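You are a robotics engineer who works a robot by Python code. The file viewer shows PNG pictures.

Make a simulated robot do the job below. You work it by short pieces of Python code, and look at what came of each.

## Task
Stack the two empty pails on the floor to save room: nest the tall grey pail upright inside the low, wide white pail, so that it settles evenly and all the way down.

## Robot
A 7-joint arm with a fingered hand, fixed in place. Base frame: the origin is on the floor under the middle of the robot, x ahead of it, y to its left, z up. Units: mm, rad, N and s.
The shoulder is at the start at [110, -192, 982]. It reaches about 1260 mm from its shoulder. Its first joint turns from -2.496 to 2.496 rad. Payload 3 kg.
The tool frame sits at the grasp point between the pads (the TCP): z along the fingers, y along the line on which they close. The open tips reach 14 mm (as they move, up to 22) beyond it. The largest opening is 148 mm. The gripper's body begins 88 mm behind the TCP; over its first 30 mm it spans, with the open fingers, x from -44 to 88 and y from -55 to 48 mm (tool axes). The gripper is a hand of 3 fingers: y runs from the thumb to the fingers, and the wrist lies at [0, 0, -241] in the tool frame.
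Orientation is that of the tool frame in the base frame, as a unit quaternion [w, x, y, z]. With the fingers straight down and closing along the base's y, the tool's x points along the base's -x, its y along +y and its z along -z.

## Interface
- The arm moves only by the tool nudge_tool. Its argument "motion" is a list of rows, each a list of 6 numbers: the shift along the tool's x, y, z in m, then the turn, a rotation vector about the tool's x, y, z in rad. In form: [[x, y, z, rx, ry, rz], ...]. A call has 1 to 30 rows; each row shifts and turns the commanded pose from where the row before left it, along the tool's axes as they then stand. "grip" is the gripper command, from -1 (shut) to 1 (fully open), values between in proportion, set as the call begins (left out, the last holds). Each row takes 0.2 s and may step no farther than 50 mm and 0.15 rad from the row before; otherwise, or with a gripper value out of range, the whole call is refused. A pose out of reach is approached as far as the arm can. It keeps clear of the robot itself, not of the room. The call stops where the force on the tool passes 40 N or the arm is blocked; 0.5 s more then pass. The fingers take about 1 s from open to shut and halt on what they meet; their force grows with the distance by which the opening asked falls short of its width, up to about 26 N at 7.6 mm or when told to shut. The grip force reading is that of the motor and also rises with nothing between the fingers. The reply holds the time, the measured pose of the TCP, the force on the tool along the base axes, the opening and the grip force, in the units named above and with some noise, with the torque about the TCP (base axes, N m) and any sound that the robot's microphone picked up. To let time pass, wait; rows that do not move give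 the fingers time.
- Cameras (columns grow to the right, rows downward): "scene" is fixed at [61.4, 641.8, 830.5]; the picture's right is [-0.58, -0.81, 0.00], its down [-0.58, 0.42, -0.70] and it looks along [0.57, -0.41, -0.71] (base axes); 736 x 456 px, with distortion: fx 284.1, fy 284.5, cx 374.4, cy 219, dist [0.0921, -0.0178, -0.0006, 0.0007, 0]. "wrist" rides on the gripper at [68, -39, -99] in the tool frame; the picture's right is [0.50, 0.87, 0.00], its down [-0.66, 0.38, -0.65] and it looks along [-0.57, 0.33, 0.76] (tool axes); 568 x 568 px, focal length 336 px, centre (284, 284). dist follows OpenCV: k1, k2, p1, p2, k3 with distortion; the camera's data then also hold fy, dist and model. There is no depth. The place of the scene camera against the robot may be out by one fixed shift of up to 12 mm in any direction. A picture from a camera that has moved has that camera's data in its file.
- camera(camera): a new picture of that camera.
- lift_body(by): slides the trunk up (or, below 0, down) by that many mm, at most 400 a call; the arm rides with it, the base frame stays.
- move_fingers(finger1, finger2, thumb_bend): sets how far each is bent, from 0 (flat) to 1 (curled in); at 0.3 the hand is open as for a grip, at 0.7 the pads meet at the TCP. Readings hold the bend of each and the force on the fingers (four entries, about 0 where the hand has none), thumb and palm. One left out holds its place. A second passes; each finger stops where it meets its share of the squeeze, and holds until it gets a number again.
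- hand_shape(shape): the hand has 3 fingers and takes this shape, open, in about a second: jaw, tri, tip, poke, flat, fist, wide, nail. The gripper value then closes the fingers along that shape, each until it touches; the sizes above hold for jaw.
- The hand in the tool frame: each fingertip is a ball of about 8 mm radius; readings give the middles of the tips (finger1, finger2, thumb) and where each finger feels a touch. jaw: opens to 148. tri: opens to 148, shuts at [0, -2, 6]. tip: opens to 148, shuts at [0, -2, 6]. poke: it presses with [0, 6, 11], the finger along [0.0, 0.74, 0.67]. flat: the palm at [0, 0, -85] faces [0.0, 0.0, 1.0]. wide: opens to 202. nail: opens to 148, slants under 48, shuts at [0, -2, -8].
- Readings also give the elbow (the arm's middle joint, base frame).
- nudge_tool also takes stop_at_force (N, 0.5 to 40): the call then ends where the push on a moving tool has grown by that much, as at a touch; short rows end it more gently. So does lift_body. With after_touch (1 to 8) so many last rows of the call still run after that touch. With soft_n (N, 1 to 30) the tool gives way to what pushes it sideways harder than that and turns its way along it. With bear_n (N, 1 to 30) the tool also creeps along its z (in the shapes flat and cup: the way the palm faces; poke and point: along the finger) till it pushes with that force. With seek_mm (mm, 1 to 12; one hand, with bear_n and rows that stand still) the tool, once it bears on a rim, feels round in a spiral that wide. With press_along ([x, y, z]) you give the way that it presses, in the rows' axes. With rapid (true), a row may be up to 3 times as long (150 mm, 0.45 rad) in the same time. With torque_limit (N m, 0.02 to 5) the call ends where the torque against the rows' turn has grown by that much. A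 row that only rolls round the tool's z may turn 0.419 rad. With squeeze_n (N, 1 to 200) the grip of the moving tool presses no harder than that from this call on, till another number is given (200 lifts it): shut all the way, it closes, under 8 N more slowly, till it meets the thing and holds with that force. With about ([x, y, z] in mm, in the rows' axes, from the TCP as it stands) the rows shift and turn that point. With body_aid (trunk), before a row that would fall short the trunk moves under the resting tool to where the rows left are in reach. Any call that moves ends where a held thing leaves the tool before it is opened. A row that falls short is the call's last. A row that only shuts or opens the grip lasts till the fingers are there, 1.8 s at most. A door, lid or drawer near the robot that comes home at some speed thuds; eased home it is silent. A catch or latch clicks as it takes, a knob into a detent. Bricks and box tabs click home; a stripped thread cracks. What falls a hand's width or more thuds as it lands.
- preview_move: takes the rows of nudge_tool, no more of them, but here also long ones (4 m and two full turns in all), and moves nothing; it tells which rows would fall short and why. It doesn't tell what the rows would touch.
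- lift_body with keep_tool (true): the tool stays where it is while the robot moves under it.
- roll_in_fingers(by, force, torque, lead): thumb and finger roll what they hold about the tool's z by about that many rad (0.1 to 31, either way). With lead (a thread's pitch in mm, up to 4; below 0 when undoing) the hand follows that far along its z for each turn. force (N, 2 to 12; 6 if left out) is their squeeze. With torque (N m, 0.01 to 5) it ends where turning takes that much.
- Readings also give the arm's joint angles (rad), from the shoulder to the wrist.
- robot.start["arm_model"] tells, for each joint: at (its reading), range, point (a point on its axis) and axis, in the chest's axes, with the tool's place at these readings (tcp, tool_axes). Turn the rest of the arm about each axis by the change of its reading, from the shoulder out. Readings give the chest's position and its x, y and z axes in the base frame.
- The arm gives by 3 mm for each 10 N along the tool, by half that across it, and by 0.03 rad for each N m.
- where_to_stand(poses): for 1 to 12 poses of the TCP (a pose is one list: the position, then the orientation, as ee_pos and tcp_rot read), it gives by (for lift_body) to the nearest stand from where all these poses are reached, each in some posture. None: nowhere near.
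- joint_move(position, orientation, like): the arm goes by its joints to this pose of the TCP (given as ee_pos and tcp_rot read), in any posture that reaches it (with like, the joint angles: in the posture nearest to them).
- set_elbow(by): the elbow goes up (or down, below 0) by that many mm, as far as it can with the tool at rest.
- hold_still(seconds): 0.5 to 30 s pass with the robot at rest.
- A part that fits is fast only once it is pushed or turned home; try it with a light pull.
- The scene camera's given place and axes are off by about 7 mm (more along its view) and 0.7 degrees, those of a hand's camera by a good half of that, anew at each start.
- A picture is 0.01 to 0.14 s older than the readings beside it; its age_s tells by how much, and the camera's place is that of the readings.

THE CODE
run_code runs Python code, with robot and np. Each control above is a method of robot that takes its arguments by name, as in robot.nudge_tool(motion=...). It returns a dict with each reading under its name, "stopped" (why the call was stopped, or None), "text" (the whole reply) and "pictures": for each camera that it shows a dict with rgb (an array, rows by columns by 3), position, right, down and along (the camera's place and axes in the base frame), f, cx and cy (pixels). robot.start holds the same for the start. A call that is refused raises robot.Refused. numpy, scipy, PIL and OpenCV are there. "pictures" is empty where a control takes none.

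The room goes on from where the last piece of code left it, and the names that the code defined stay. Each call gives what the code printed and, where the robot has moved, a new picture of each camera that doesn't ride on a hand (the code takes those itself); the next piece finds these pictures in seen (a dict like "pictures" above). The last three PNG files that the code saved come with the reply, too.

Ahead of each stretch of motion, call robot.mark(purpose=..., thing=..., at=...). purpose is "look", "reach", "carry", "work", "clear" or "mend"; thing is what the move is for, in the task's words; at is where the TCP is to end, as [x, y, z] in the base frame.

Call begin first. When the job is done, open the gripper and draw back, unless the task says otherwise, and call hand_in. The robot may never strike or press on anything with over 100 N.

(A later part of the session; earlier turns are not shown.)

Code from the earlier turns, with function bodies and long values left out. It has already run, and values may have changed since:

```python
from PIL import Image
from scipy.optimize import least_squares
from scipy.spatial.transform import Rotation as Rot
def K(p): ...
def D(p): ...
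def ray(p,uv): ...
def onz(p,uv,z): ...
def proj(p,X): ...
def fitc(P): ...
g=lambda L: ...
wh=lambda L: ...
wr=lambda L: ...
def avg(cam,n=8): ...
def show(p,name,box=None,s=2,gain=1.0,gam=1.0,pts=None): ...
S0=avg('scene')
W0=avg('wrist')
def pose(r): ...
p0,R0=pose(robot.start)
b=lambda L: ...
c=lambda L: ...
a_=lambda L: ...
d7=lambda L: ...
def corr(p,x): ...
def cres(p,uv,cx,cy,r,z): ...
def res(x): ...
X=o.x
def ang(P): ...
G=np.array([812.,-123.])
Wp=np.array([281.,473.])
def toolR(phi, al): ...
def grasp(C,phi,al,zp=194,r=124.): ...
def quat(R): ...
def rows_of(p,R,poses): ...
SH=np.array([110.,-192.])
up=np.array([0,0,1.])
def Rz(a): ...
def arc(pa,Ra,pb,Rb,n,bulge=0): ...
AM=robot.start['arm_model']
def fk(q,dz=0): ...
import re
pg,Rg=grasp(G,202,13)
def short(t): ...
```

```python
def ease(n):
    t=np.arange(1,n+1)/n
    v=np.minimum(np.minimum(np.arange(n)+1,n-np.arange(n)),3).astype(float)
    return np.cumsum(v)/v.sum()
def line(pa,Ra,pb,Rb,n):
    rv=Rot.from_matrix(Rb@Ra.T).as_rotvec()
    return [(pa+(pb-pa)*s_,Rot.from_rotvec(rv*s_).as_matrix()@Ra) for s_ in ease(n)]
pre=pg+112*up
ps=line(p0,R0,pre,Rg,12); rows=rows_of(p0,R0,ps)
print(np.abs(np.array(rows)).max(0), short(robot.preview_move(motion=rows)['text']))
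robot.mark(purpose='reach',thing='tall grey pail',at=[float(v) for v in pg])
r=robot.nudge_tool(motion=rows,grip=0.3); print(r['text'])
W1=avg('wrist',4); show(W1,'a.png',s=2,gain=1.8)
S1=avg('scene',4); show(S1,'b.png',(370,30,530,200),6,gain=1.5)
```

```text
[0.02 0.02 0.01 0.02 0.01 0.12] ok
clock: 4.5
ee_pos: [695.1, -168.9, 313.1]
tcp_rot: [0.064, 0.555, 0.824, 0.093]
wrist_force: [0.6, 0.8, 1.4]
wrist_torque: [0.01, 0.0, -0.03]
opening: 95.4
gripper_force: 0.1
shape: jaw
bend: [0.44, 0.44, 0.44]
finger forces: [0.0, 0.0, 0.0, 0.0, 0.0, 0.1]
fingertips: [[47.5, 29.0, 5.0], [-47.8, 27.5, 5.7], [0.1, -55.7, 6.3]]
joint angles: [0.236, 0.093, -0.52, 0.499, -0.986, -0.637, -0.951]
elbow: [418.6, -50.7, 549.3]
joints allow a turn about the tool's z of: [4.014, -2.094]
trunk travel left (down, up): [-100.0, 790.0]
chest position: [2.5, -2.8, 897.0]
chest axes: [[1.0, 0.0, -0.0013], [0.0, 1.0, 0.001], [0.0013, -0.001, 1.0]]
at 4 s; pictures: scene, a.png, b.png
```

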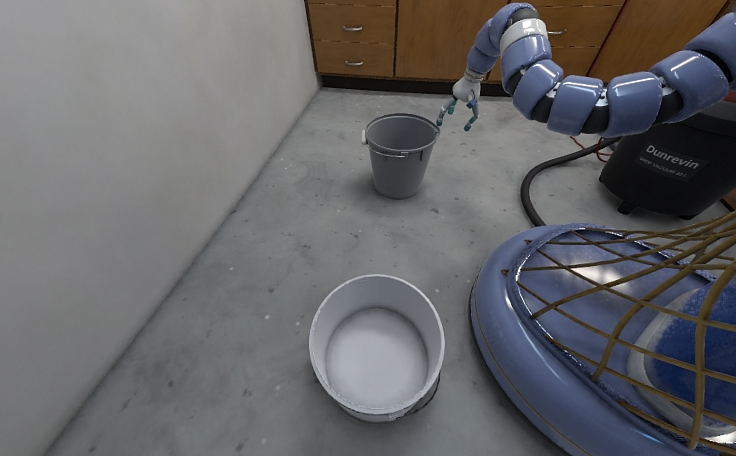

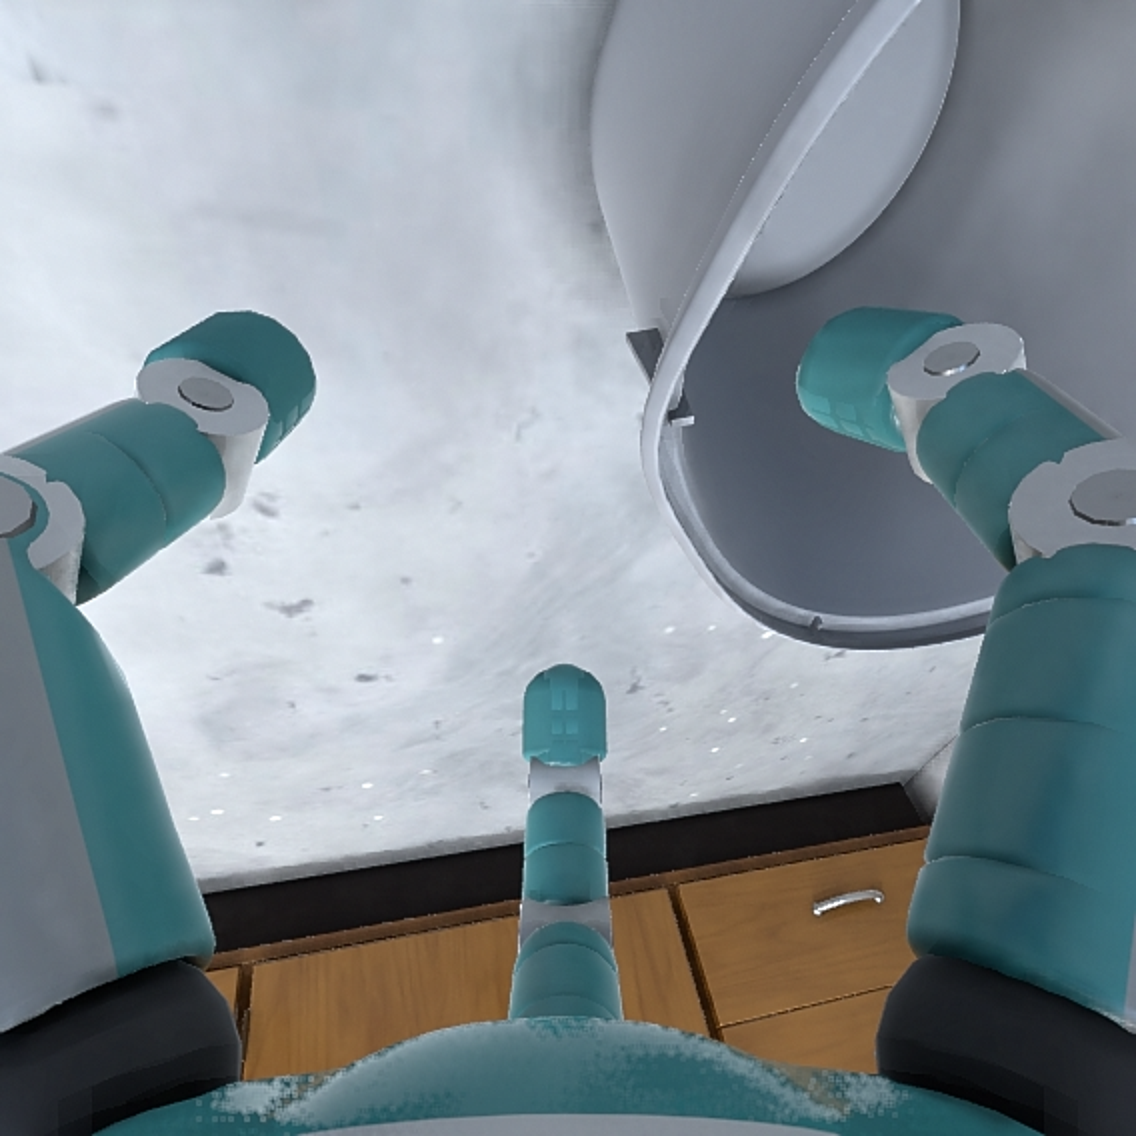

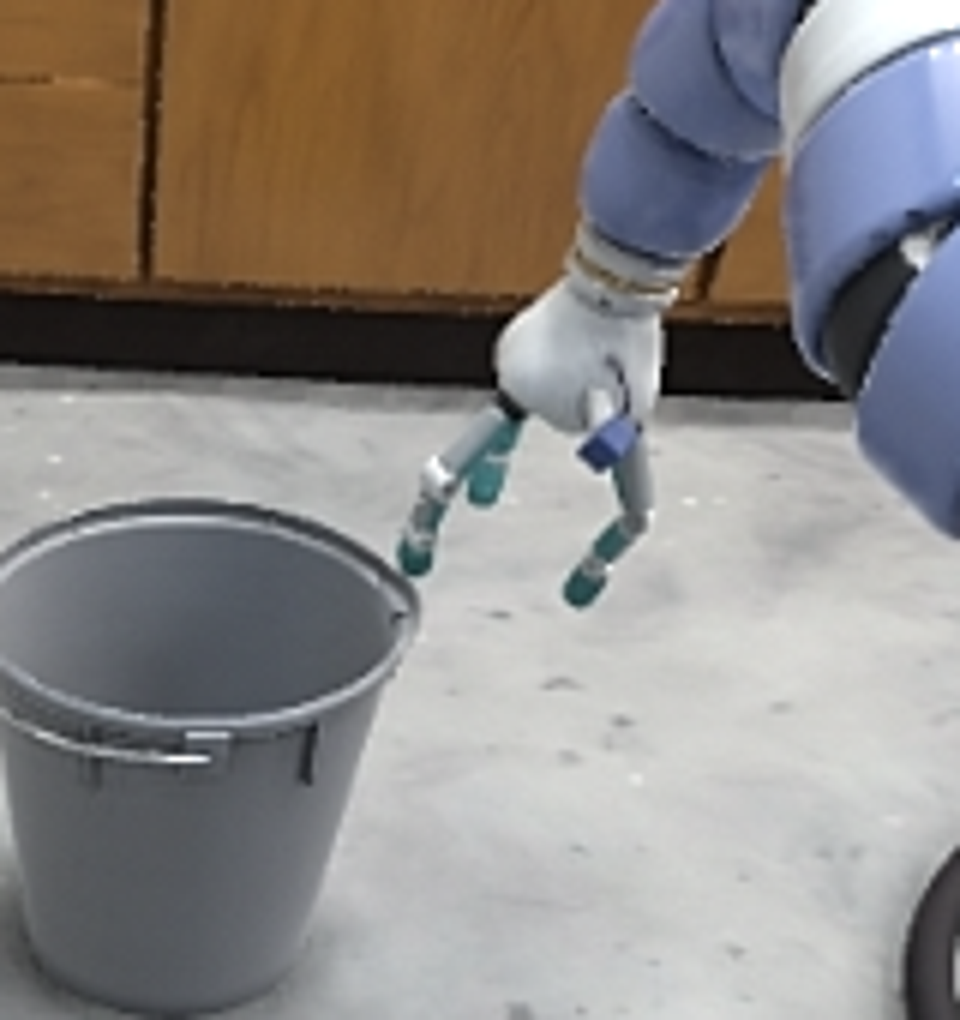

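```python
p1,R1=pose(r)
# wrist camera correction carried in the tool frame
def wcorr(p,Rt):
    Rc=Rt@R0.T
    return corr(p,np.r_[Rc@X[6:9],Rc@X[9:12]])
W1c=wcorr(W1,R1); S1c=corr(S1,X[:6])
show(S1,'c.png',(350,105,450,205),11,gain=1.7)
show(W1,'a.png',(280,0,520,340),3.4,gain=1.6)
d=np.abs(S1['rgb']-S0['rgb']).mean(2); Image.fromarray(np.clip(d*5,0,255).astype(np.uint8)).resize((1472,912)).save('b.png')
S2=avg('scene',4); print(np.abs(S2['rgb']-S1['rgb'])[105:205,350:450].max())
```

```text
3.0
at 4 s; pictures: c.png, a.png, b.png
```

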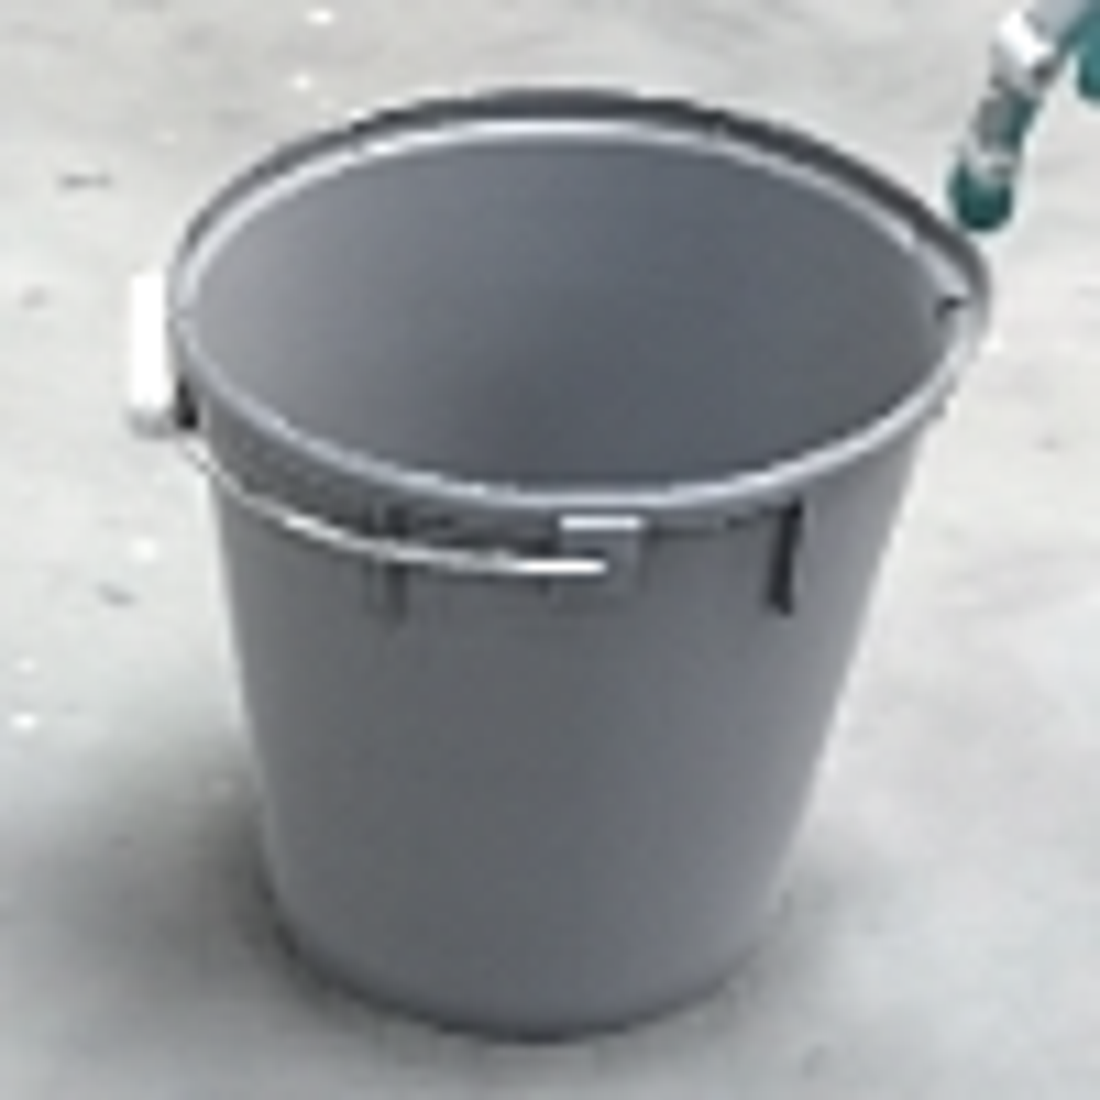

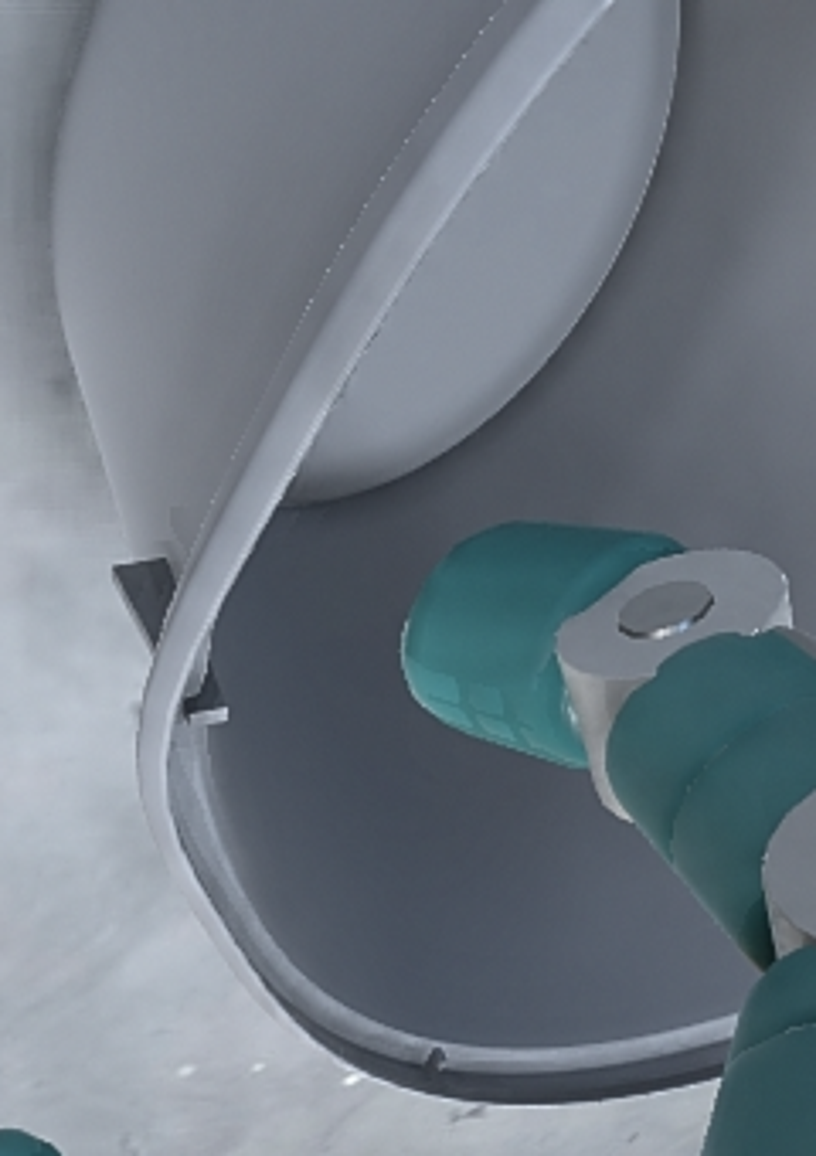

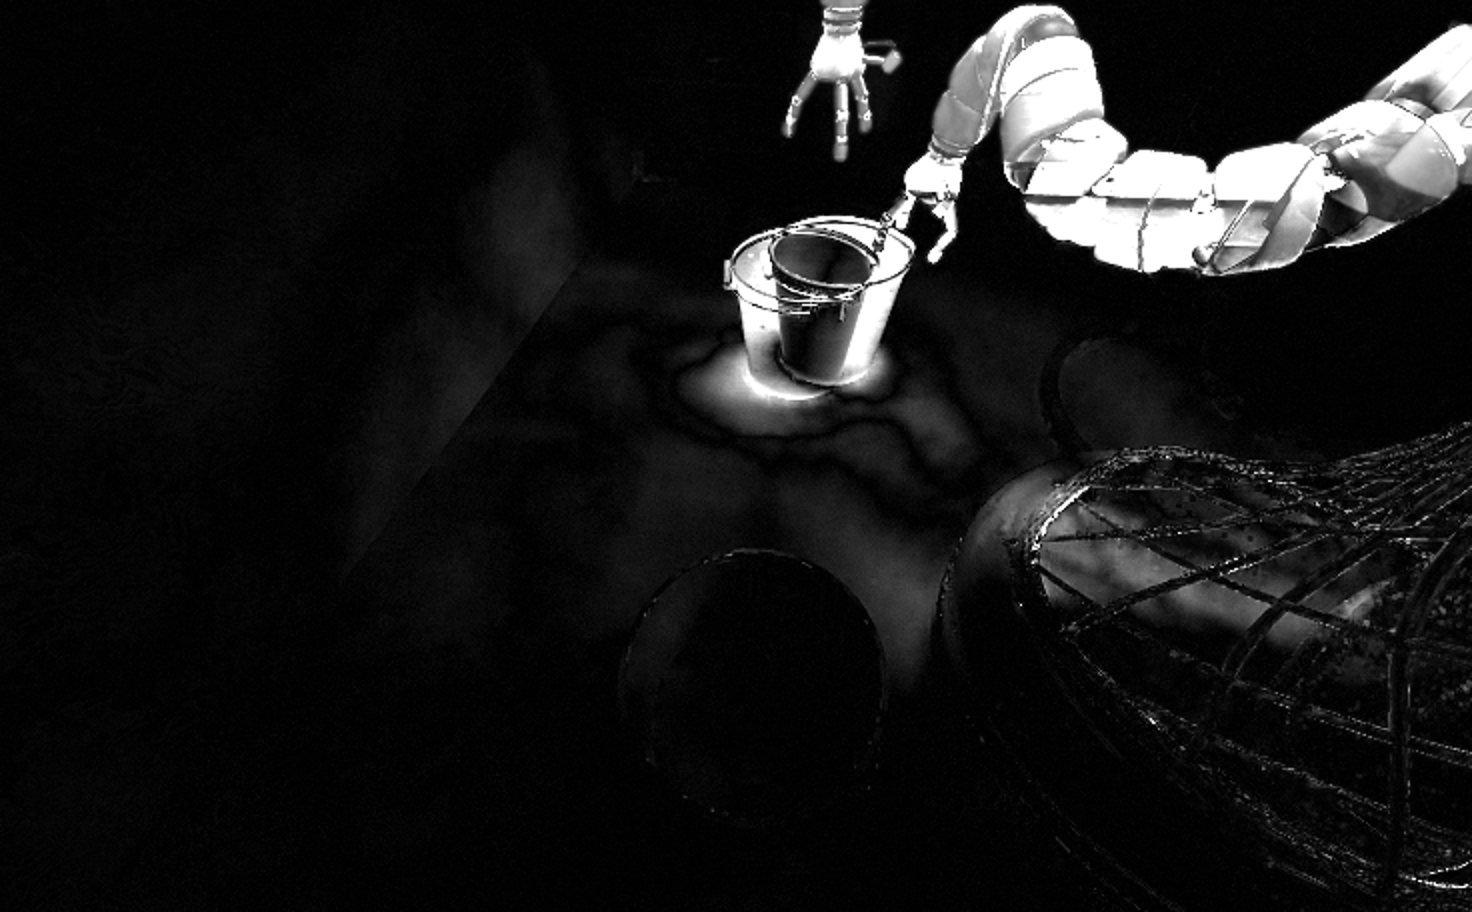

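```python
c2=lambda L:(np.array(L)+.5)/11-.5+[350,105]
a2=lambda L:(np.array(L)+.5)/3.4-.5+[280,0]
led_s2=c2([(190,305),(225,245),(290,190),(380,155),(470,139),(560,136),(660,143),(760,170)])
top_s2=c2([(167,290),(190,220),(265,150),(370,107),(470,90),(570,87),(670,97),(760,123)])
topn_s2=c2([(210,385),(290,440),(390,477),(480,495),(580,500),(700,490)])
bot_s2=c2([(265,900),(310,965),(410,1018),(520,1040),(620,1028),(710,985),(765,920)])
led_w2=a2([(330,1000),(400,1034),(480,1047),(560,1046),(640,1035),(720,1017)])
top_w2=a2([(380,1080),(470,1101),(560,1105),(640,1097),(715,1080)])
bot_w2=a2([(680,20),(670,120),(630,230),(560,340),(470,430),(380,485),(310,503)])
obot_w2=a2([(100,5),(68,100),(53,200),(58,290)])
tips1=p1+np.array(r['fingertips'])@R1.T
b2=lambda L:(np.array(L)+.5)/6-.5+[370,30]
tip_s1=b2([(416,560),(484,492),(582,590)])
print(proj(S1c,tips1)-tip_s1)
def res2(x):
    S=corr(S1,x[:6]); Rc=R1@R0.T; W=corr(W1,np.r_[Rc@x[6:9]+x[27:30],Rc@x[9:12]]); cx,cy=x[25:27]; rl,zl,rt,zt,rb=x[14:19]
    rr=[res(x[:25]),x[27:30]/0.003,((proj(S,tips1)-tip_s1)/0.6).ravel()]
    rr+=[cres(W,led_w2,cx,cy,rl,zl)/0.7,cres(W,top_w2,cx,cy,rt,zt)/0.7,cres(S,led_s2,cx,cy,rl,zl)/.5,cres(S,top_s2,cx,cy,rt,zt)/.6,cres(S,topn_s2,cx,cy,rt-1,zt)/1.,cres(S,bot_s2,cx,cy,rb,1)/.6,cres(W,bot_w2,cx,cy,rb-2,4)/1.,cres(W,obot_w2,cx,cy,rb,1)/1.]
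    return np.concatenate(rr)
o=least_squares(res2,np.r_[X,830,-30,0,0,0],x_scale=np.r_[[.01]*3,[5]*3,[.01]*3,[5]*18,[.01]*3])
X2=o.x; print(np.degrees(X2[:3]),X2[3:6],np.degrees(X2[6:9]),X2[9:12]); print(X2[12:19],X2[19:25],X2[25:27],np.degrees(X2[27:])); print(np.sqrt(np.mean(o.fun**2)))
Rc=R1@R0.T; W1c=corr(W1,np.r_[Rc@X2[6:9]+X2[27:30],Rc@X2[9:12]]); S1c=corr(S1,X2[:6])
cx,cy=X2[25:27]; rl,zl,rt,zt,rb=X2[14:19]
print('ribs',ang(onz(W1c,a2([(205,715),(436,1055)]),zl)))
print('near rim in',ang(onz(W1c,a2([(612,3),(480,175),(380,325),(300,470),(225,600),(180,700),(168,780)]),zt)))
print('near rim out',ang(onz(W1c,a2([(550,3),(430,170),(335,320),(255,460),(185,590),(148,690),(138,780),(160,870),(230,975)]),zt-2)))
print('lug',ang(onz(S1c,c2([(600,522)]),zt-10)))
def onplane(p,uv,Rt,pt,n,off):
    d=ray(p,uv)@Rt; o_=Rt.T@(p['position']-pt); t=(off-o_@n)/(d@n); return o_+d*t[:,None]
for Wx,Rt,pt,th,f1 in ((W0,R0,p0,[(42,322),(10,502)],[(1060,315),(1120,495)]),(W1,R1,p1,[(206,392),(-5,508)],[(951,357),(1122,495)])):
    print('thumb',onplane(Wx,wr(th),Rt,pt,np.array([1.,0,0]),8))
    Q=onplane(Wx,wr(f1),Rt,pt,np.array([.5,-.866,0]),8); print('f1',np.c_[Q@np.array([.866,.5,0]),Q[:,2]])
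```

```text
[[ 0.44 -0.  ]
 [-0.22  0.67]
 [-1.42  0.26]]
[ 0.59  0.27 -0.12] [-2.2  -8.4  -9.08] [ 0.62 -0.02 -0.18] [-0.04  1.39  0.4 ]
[ 810.93 -121.43  131.54  249.72  136.74  264.16  103.46] [281.77 471.49 153.71 145.6  159.51 139.48] [820.16 -34.57] [-0.04 -0.03  0.06]
0.759774865696373
ribs [[-123.53  134.2 ]
 [ -62.48  136.49]]
near rim in [[-166.27  136.73]
 [-158.81  136.59]
 [-151.65  136.92]
 [-143.97  137.48]
 [-136.11  141.19]
 [-129.49  144.54]
 [-123.45  145.12]]
near rim out [[-164.74  141.31]
 [-157.81  141.17]
 [-150.91  141.61]
 [-143.7   143.18]
 [-136.2   146.71]
 [-129.84  149.13]
 [-123.24  149.55]
 [-114.86  146.9 ]
 [-100.47  141.03]]
lug [[146.32 135.46]]
thumb [[  8.   -79.21 -14.05]
 [  8.   -66.23 -43.86]]
f1 [[ 79.06 -11.44]
 [ 68.09 -43.94]]
thumb [[  8.   -60.69 -15.69]
 [  8.   -67.79 -47.36]]
f1 [[ 65.89 -11.17]
 [ 67.61 -45.7 ]]
at 4 s; pictures: none, as the robot has not moved
```

```python
G=X2[25:27].copy(); Wp=X2[19:21].copy()
PHI=197
pg,Rg=grasp(G,PHI,13,zp=192,r=122.5)
pc,Rcmd=pre,ps[-1][1]
pre2=pg+105*up
ps=line(pc,Rcmd,pre2,Rg,5); rows=rows_of(pc,Rcmd,ps)
pp,Rp=grasp(Wp,287,16,zp=196); pl,Rl=grasp(G,PHI,16)
chk=ps+[(pg,Rg),(pl+200*up,Rl)]+arc(pl+200*up,Rl,pp+195*up,Rp,8)+[(pp+110*up,Rp),(pp,Rp)]
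t=short(robot.preview_move(motion=rows_of(pc,Rcmd,chk))['text']); print(pg,t)
assert t=='ok'
robot.mark(purpose='reach',thing='tall grey pail',at=[float(v) for v in pg])
r=robot.nudge_tool(motion=rows,grip=0.2); print(r['text']); pc,Rcmd=ps[-1]
def wc(p,Rt):
    Rc=Rt@R0.T
    return corr(p,np.r_[Rc@X2[6:9],Rc@X2[9:12]])
def circ(C,r_,z,n=120):
    th=np.linspace(0,2*np.pi,n); return np.c_[C[0]+r_*np.cos(th),C[1]+r_*np.sin(th),0*th+z]
p2,R2=pose(r)
W2=wc(avg('wrist',4),R2); S2=corr(avg('scene',4),X2[:6])
ov=[(circ(G,136.5,264),(255,0,0)),(circ(G,103.5,1),(0,255,0))]
show(W2,'a.png',s=2,gain=1.6,pts=ov); show(S2,'b.png',(340,50,500,210),6,gain=1.5,pts=ov)
```

```text
[701.51 -70.84 198.82] ok
clock: 6.4
ee_pos: [700.7, -70.2, 303.8]
tcp_rot: [0.07, 0.59, 0.799, 0.088]
wrist_force: [1.1, 0.1, 0.7]
wrist_torque: [-0.01, 0.05, -0.02]
opening: 88.5
gripper_force: 0.1
shape: jaw
bend: [0.46, 0.46, 0.46]
finger forces: [0.0, 0.0, 0.1, 0.0, 0.1, 0.0]
fingertips: [[44.7, 25.4, 5.6], [-45.0, 26.1, 6.8], [-0.2, -51.9, 6.1]]
joint angles: [0.093, 0.094, -0.529, 0.473, -1.023, -0.606, -0.649]
elbow: [395.3, 6.4, 545.0]
joints allow a turn about the tool's z of: [3.665, -2.443]
trunk travel left (down, up): [-100.0, 790.0]
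chest position: [1.4, -0.4, 895.6]
chest axes: [[1.0, 0.0, -0.0013], [0.0, 1.0, 0.0007], [0.0013, -0.0007, 1.0]]
at 6 s; pictures: scene, a.png, b.png
```

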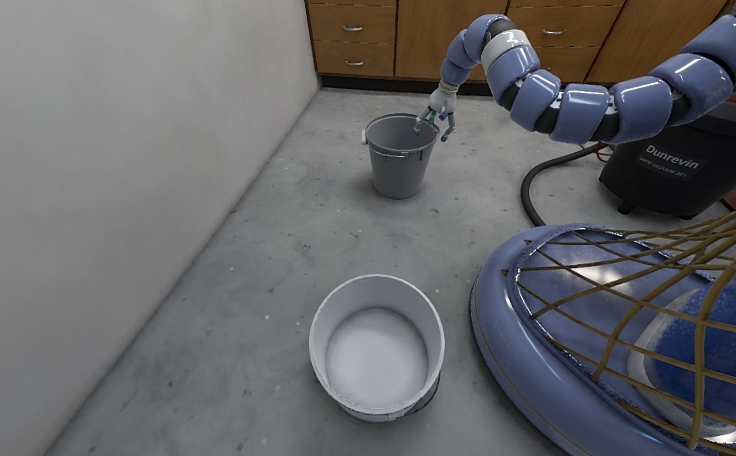

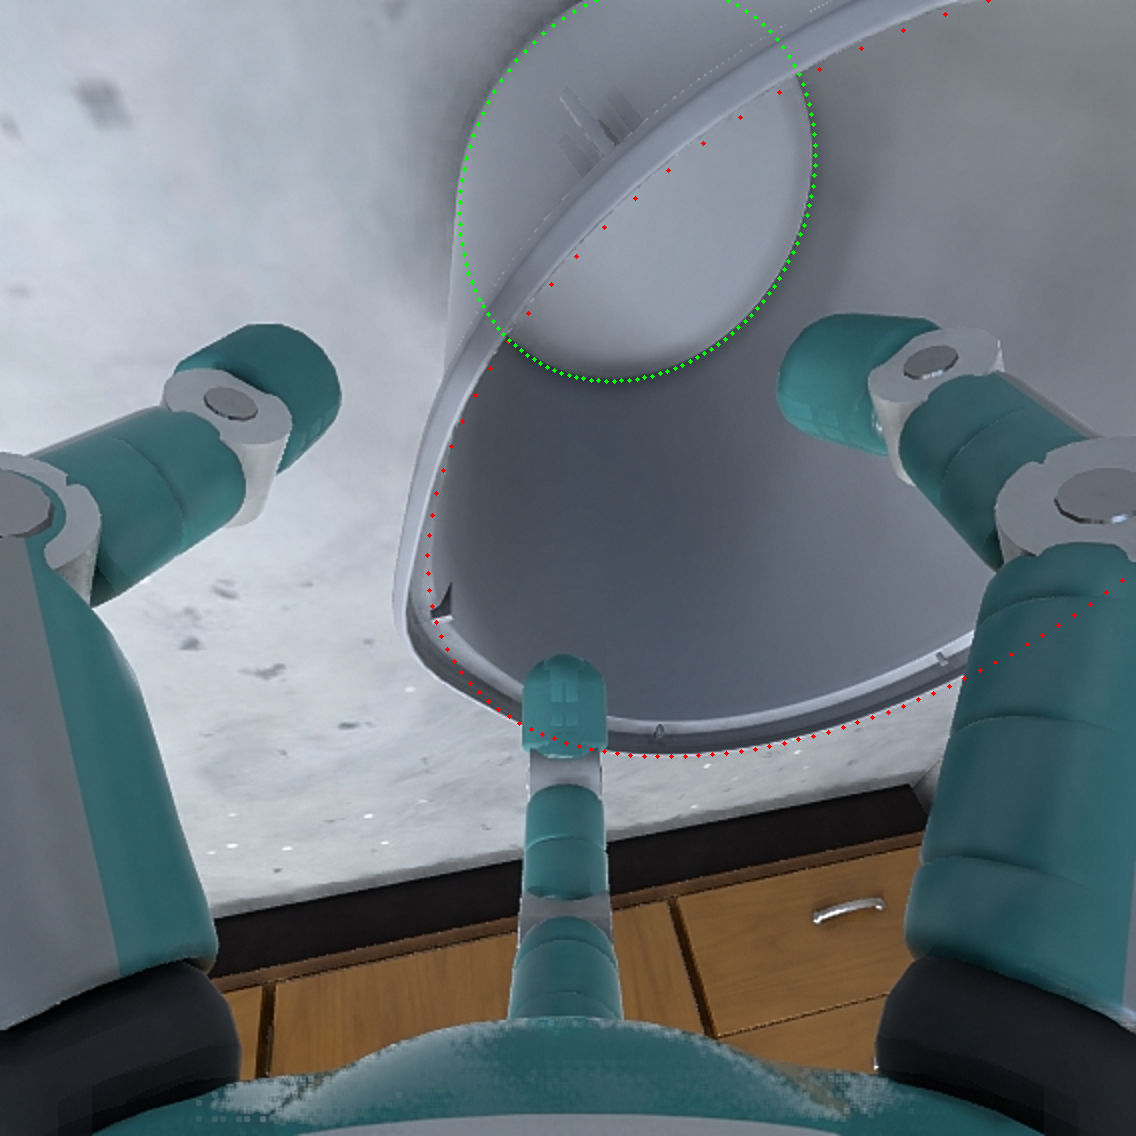

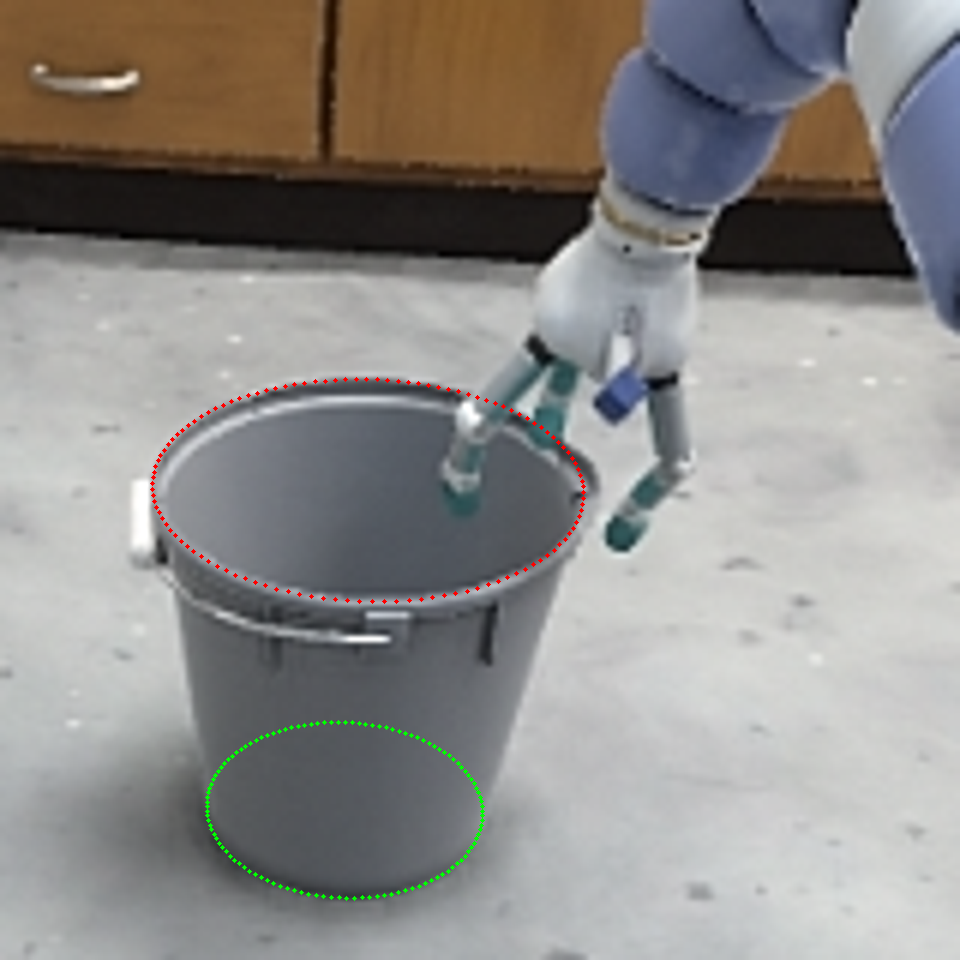

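```python
pg,Rg=grasp(G,PHI,13,zp=192,r=123.5)
ps=line(pc,Rcmd,pg,Rg,7); rows=rows_of(pc,Rcmd,ps)
r=robot.nudge_tool(motion=rows); print(r['text']); pc,Rcmd=ps[-1]
p3,R3=pose(r)
W3=wc(avg('wrist',2),R3); S3=corr(avg('scene',2),X2[:6])
show(W3,'a.png',s=1.5,gain=1.6,pts=ov)
still=np.abs(S3['rgb']-S2['rgb'])[150:200,360:420].mean(); print('change',still)
if r['stopped'] is None and still<4 and max(r['finger forces'])<2:
    r=robot.nudge_tool(motion=[[0]*6],grip=-1); print(r['text'])
    p4,R4=pose(r)
    W4=wc(avg('wrist',2),R4); S4=corr(avg('scene',4),X2[:6])
    show(W4,'b.png',s=2,gain=1.6,pts=ov); show(S4,'c.png',(340,50,500,210),6,gain=1.5,pts=ov)
```

```text
clock: 8.4
ee_pos: [701.5, -71.0, 199.5]
tcp_rot: [0.069, 0.591, 0.799, 0.091]
wrist_force: [0.2, -0.2, -0.6]
wrist_torque: [-0.02, -0.01, 0.02]
opening: 88.5
gripper_force: 0.0
shape: jaw
bend: [0.46, 0.46, 0.46]
finger forces: [0.0, 0.0, 0.0, 0.0, 0.0, 0.0]
fingertips: [[44.7, 25.4, 5.6], [-45.0, 26.1, 6.8], [-0.2, -51.9, 6.1]]
joint angles: [0.255, 0.058, -0.496, 0.405, -0.876, -0.525, -0.578]
elbow: [384.4, -19.0, 489.2]
joints allow a turn about the tool's z of: [3.491, -3.316]
trunk travel left (down, up): [-100.0, 790.0]
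chest position: [1.3, -0.4, 895.6]
chest axes: [[1.0, 0.0, -0.0013], [0.0, 1.0, 0.0008], [0.0013, -0.0008, 1.0]]
change 1.2729166666666667
clock: 11.7
ee_pos: [701.5, -70.7, 199.4]
tcp_rot: [0.068, 0.591, 0.798, 0.091]
wrist_force: [0.4, 1.1, -0.3]
mean force: [0.1, 0.07, 0.06]
wrist_torque: [-0.01, 0.01, -0.02]
opening: 3.9
gripper_force: 18.0
shape: jaw
bend: [0.69, 0.68, 0.68]
finger forces: [1.9, 0.6, 0.1, 0.0, 1.4, 0.0]
fingertips: [[6.6, 7.2, 7.4], [-9.4, 6.0, 6.0], [-0.8, -11.5, 6.5]]
touch: [[6.9, -0.1, 5.7], [-8.8, -1.4, 4.3], [-0.2, -7.4, 1.9]]
joint angles: [0.255, 0.058, -0.496, 0.405, -0.876, -0.525, -0.578]
elbow: [384.4, -19.0, 489.2]
joints allow a turn about the tool's z of: [3.491, -3.316]
trunk travel left (down, up): [-100.0, 790.0]
chest position: [1.3, -0.4, 895.6]
chest axes: [[1.0, 0.0001, -0.0013], [-0.0001, 1.0, 0.0008], [0.0013, -0.0008, 1.0]]
at 12 s; pictures: scene, a.png, b.png, c.png
```

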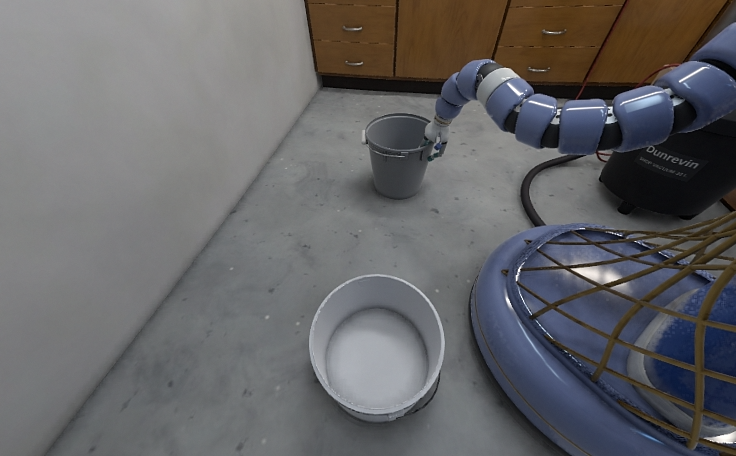

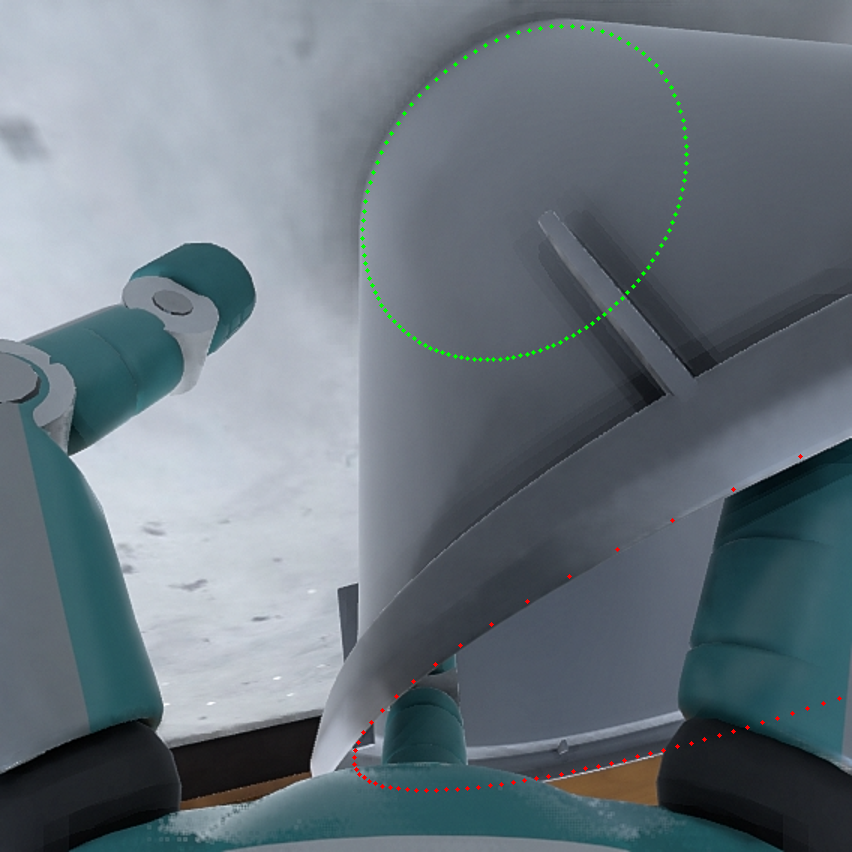

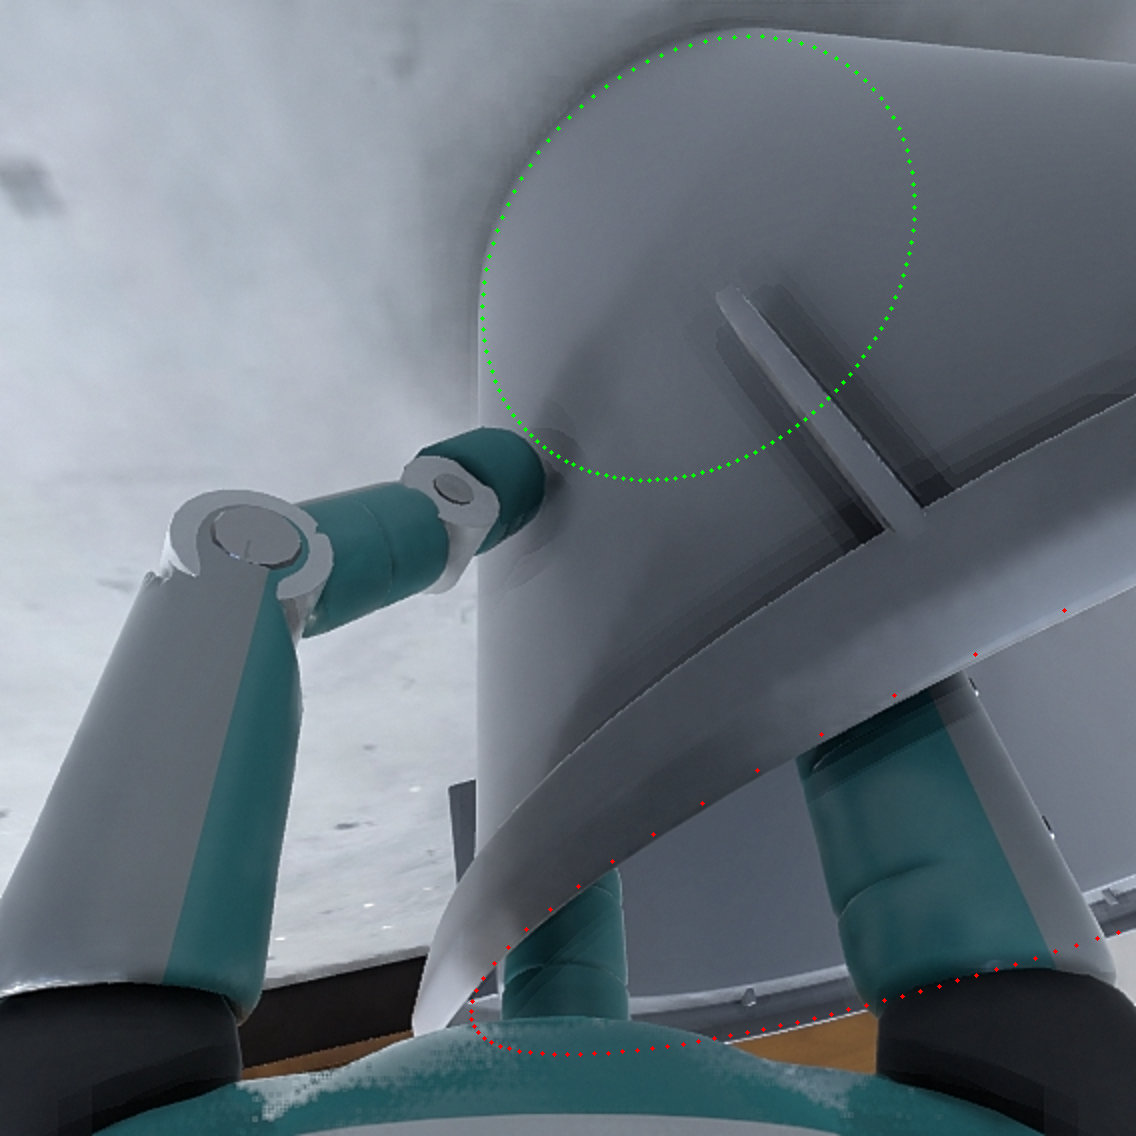

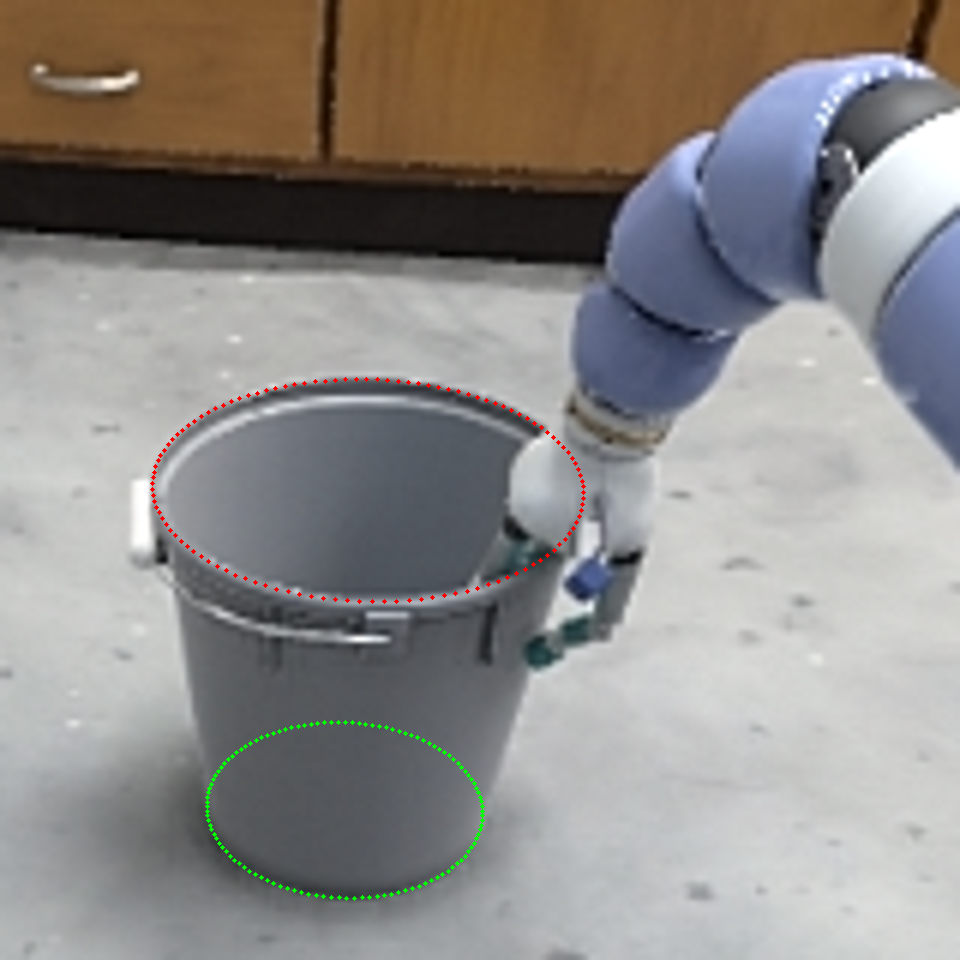

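```python
r=robot.hold_still(seconds=0.6); print(r['text'])
```

```text
clock: 12.3
ee_pos: [700.0, -71.2, 199.1]
tcp_rot: [0.068, 0.591, 0.798, 0.091]
wrist_force: [-0.8, -1.0, 0.8]
mean force: [0.53, 0.02, -0.44]
wrist_torque: [-0.02, -0.03, 0.01]
opening: 4.5
gripper_force: 26.2
shape: jaw
bend: [0.71, 0.71, 0.68]
finger forces: [0.0, 0.4, 0.2, 0.0, 24.9, 0.0]
fingertips: [[4.7, 4.7, 5.0], [-4.8, 4.1, 4.6], [-0.2, -10.0, 5.4]]
touch: [-, [-36.9, 10.6, -53.8], [0.8, -6.3, 3.6]]
joint angles: [0.255, 0.058, -0.496, 0.403, -0.874, -0.525, -0.578]
elbow: [385.0, -21.3, 492.3]
trunk travel left (down, up): [-100.0, 790.0]
chest position: [1.4, -0.4, 895.6]
chest axes: [[1.0, 0.0, -0.0013], [0.0, 1.0, 0.0008], [0.0013, -0.0008, 1.0]]
at 12 s; pictures: scene
```

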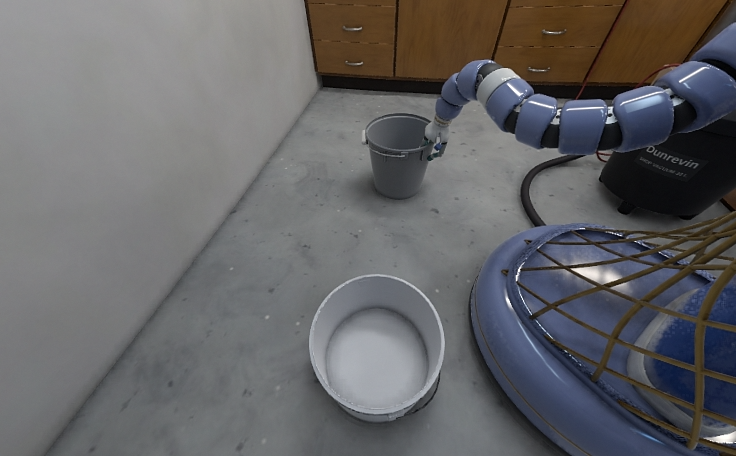

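```python
robot.mark(purpose='carry',thing='tall grey pail',at=[float(v) for v in pp])
ps=[(pc+up*h,Rcmd) for h in (6,16,30,44,54,60)]; rows=rows_of(pc,Rcmd,ps)
r=robot.nudge_tool(motion=rows); print(r['text']); pc,Rcmd=ps[-1]
p5,R5=pose(r)
ov=[(circ(G,136.5,324),(255,0,0)),(circ(G,103.5,61),(0,255,0))]
W5=wc(avg('wrist',2),R5); S5=corr(avg('scene',4),X2[:6])
show(W5,'b.png',s=2,gain=1.6,pts=ov); show(S5,'c.png',(340,50,500,210),6,gain=1.5,pts=ov)
```

```text
clock: 14.1
ee_pos: [699.0, -70.9, 258.1]
tcp_rot: [0.063, 0.592, 0.799, 0.084]
wrist_force: [0.1, -0.1, -3.4]
wrist_torque: [-0.21, 0.5, 0.03]
opening: 4.6
gripper_force: 26.0
shape: jaw
bend: [0.71, 0.71, 0.68]
finger forces: [3.6, 4.7, 0.0, 0.1, 28.9, 0.1]
fingertips: [[4.7, 4.7, 5.0], [-5.2, 3.0, 3.7], [-0.2, -10.0, 5.4]]
touch: [[36.5, 12.7, -53.8], [-35.7, 12.5, -52.9], [0.3, -5.4, 5.4]]
joint angles: [0.166, 0.077, -0.517, 0.442, -0.956, -0.576, -0.611]
elbow: [392.6, -6.8, 523.4]
joints allow a turn about the tool's z of: [3.665, -3.316]
trunk travel left (down, up): [-100.0, 790.0]
chest position: [2.3, -0.6, 896.6]
chest axes: [[1.0, 0.0, -0.0016], [0.0, 1.0, 0.0008], [0.0016, -0.0008, 1.0]]
at 14 s; pictures: scene, b.png, c.png
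```

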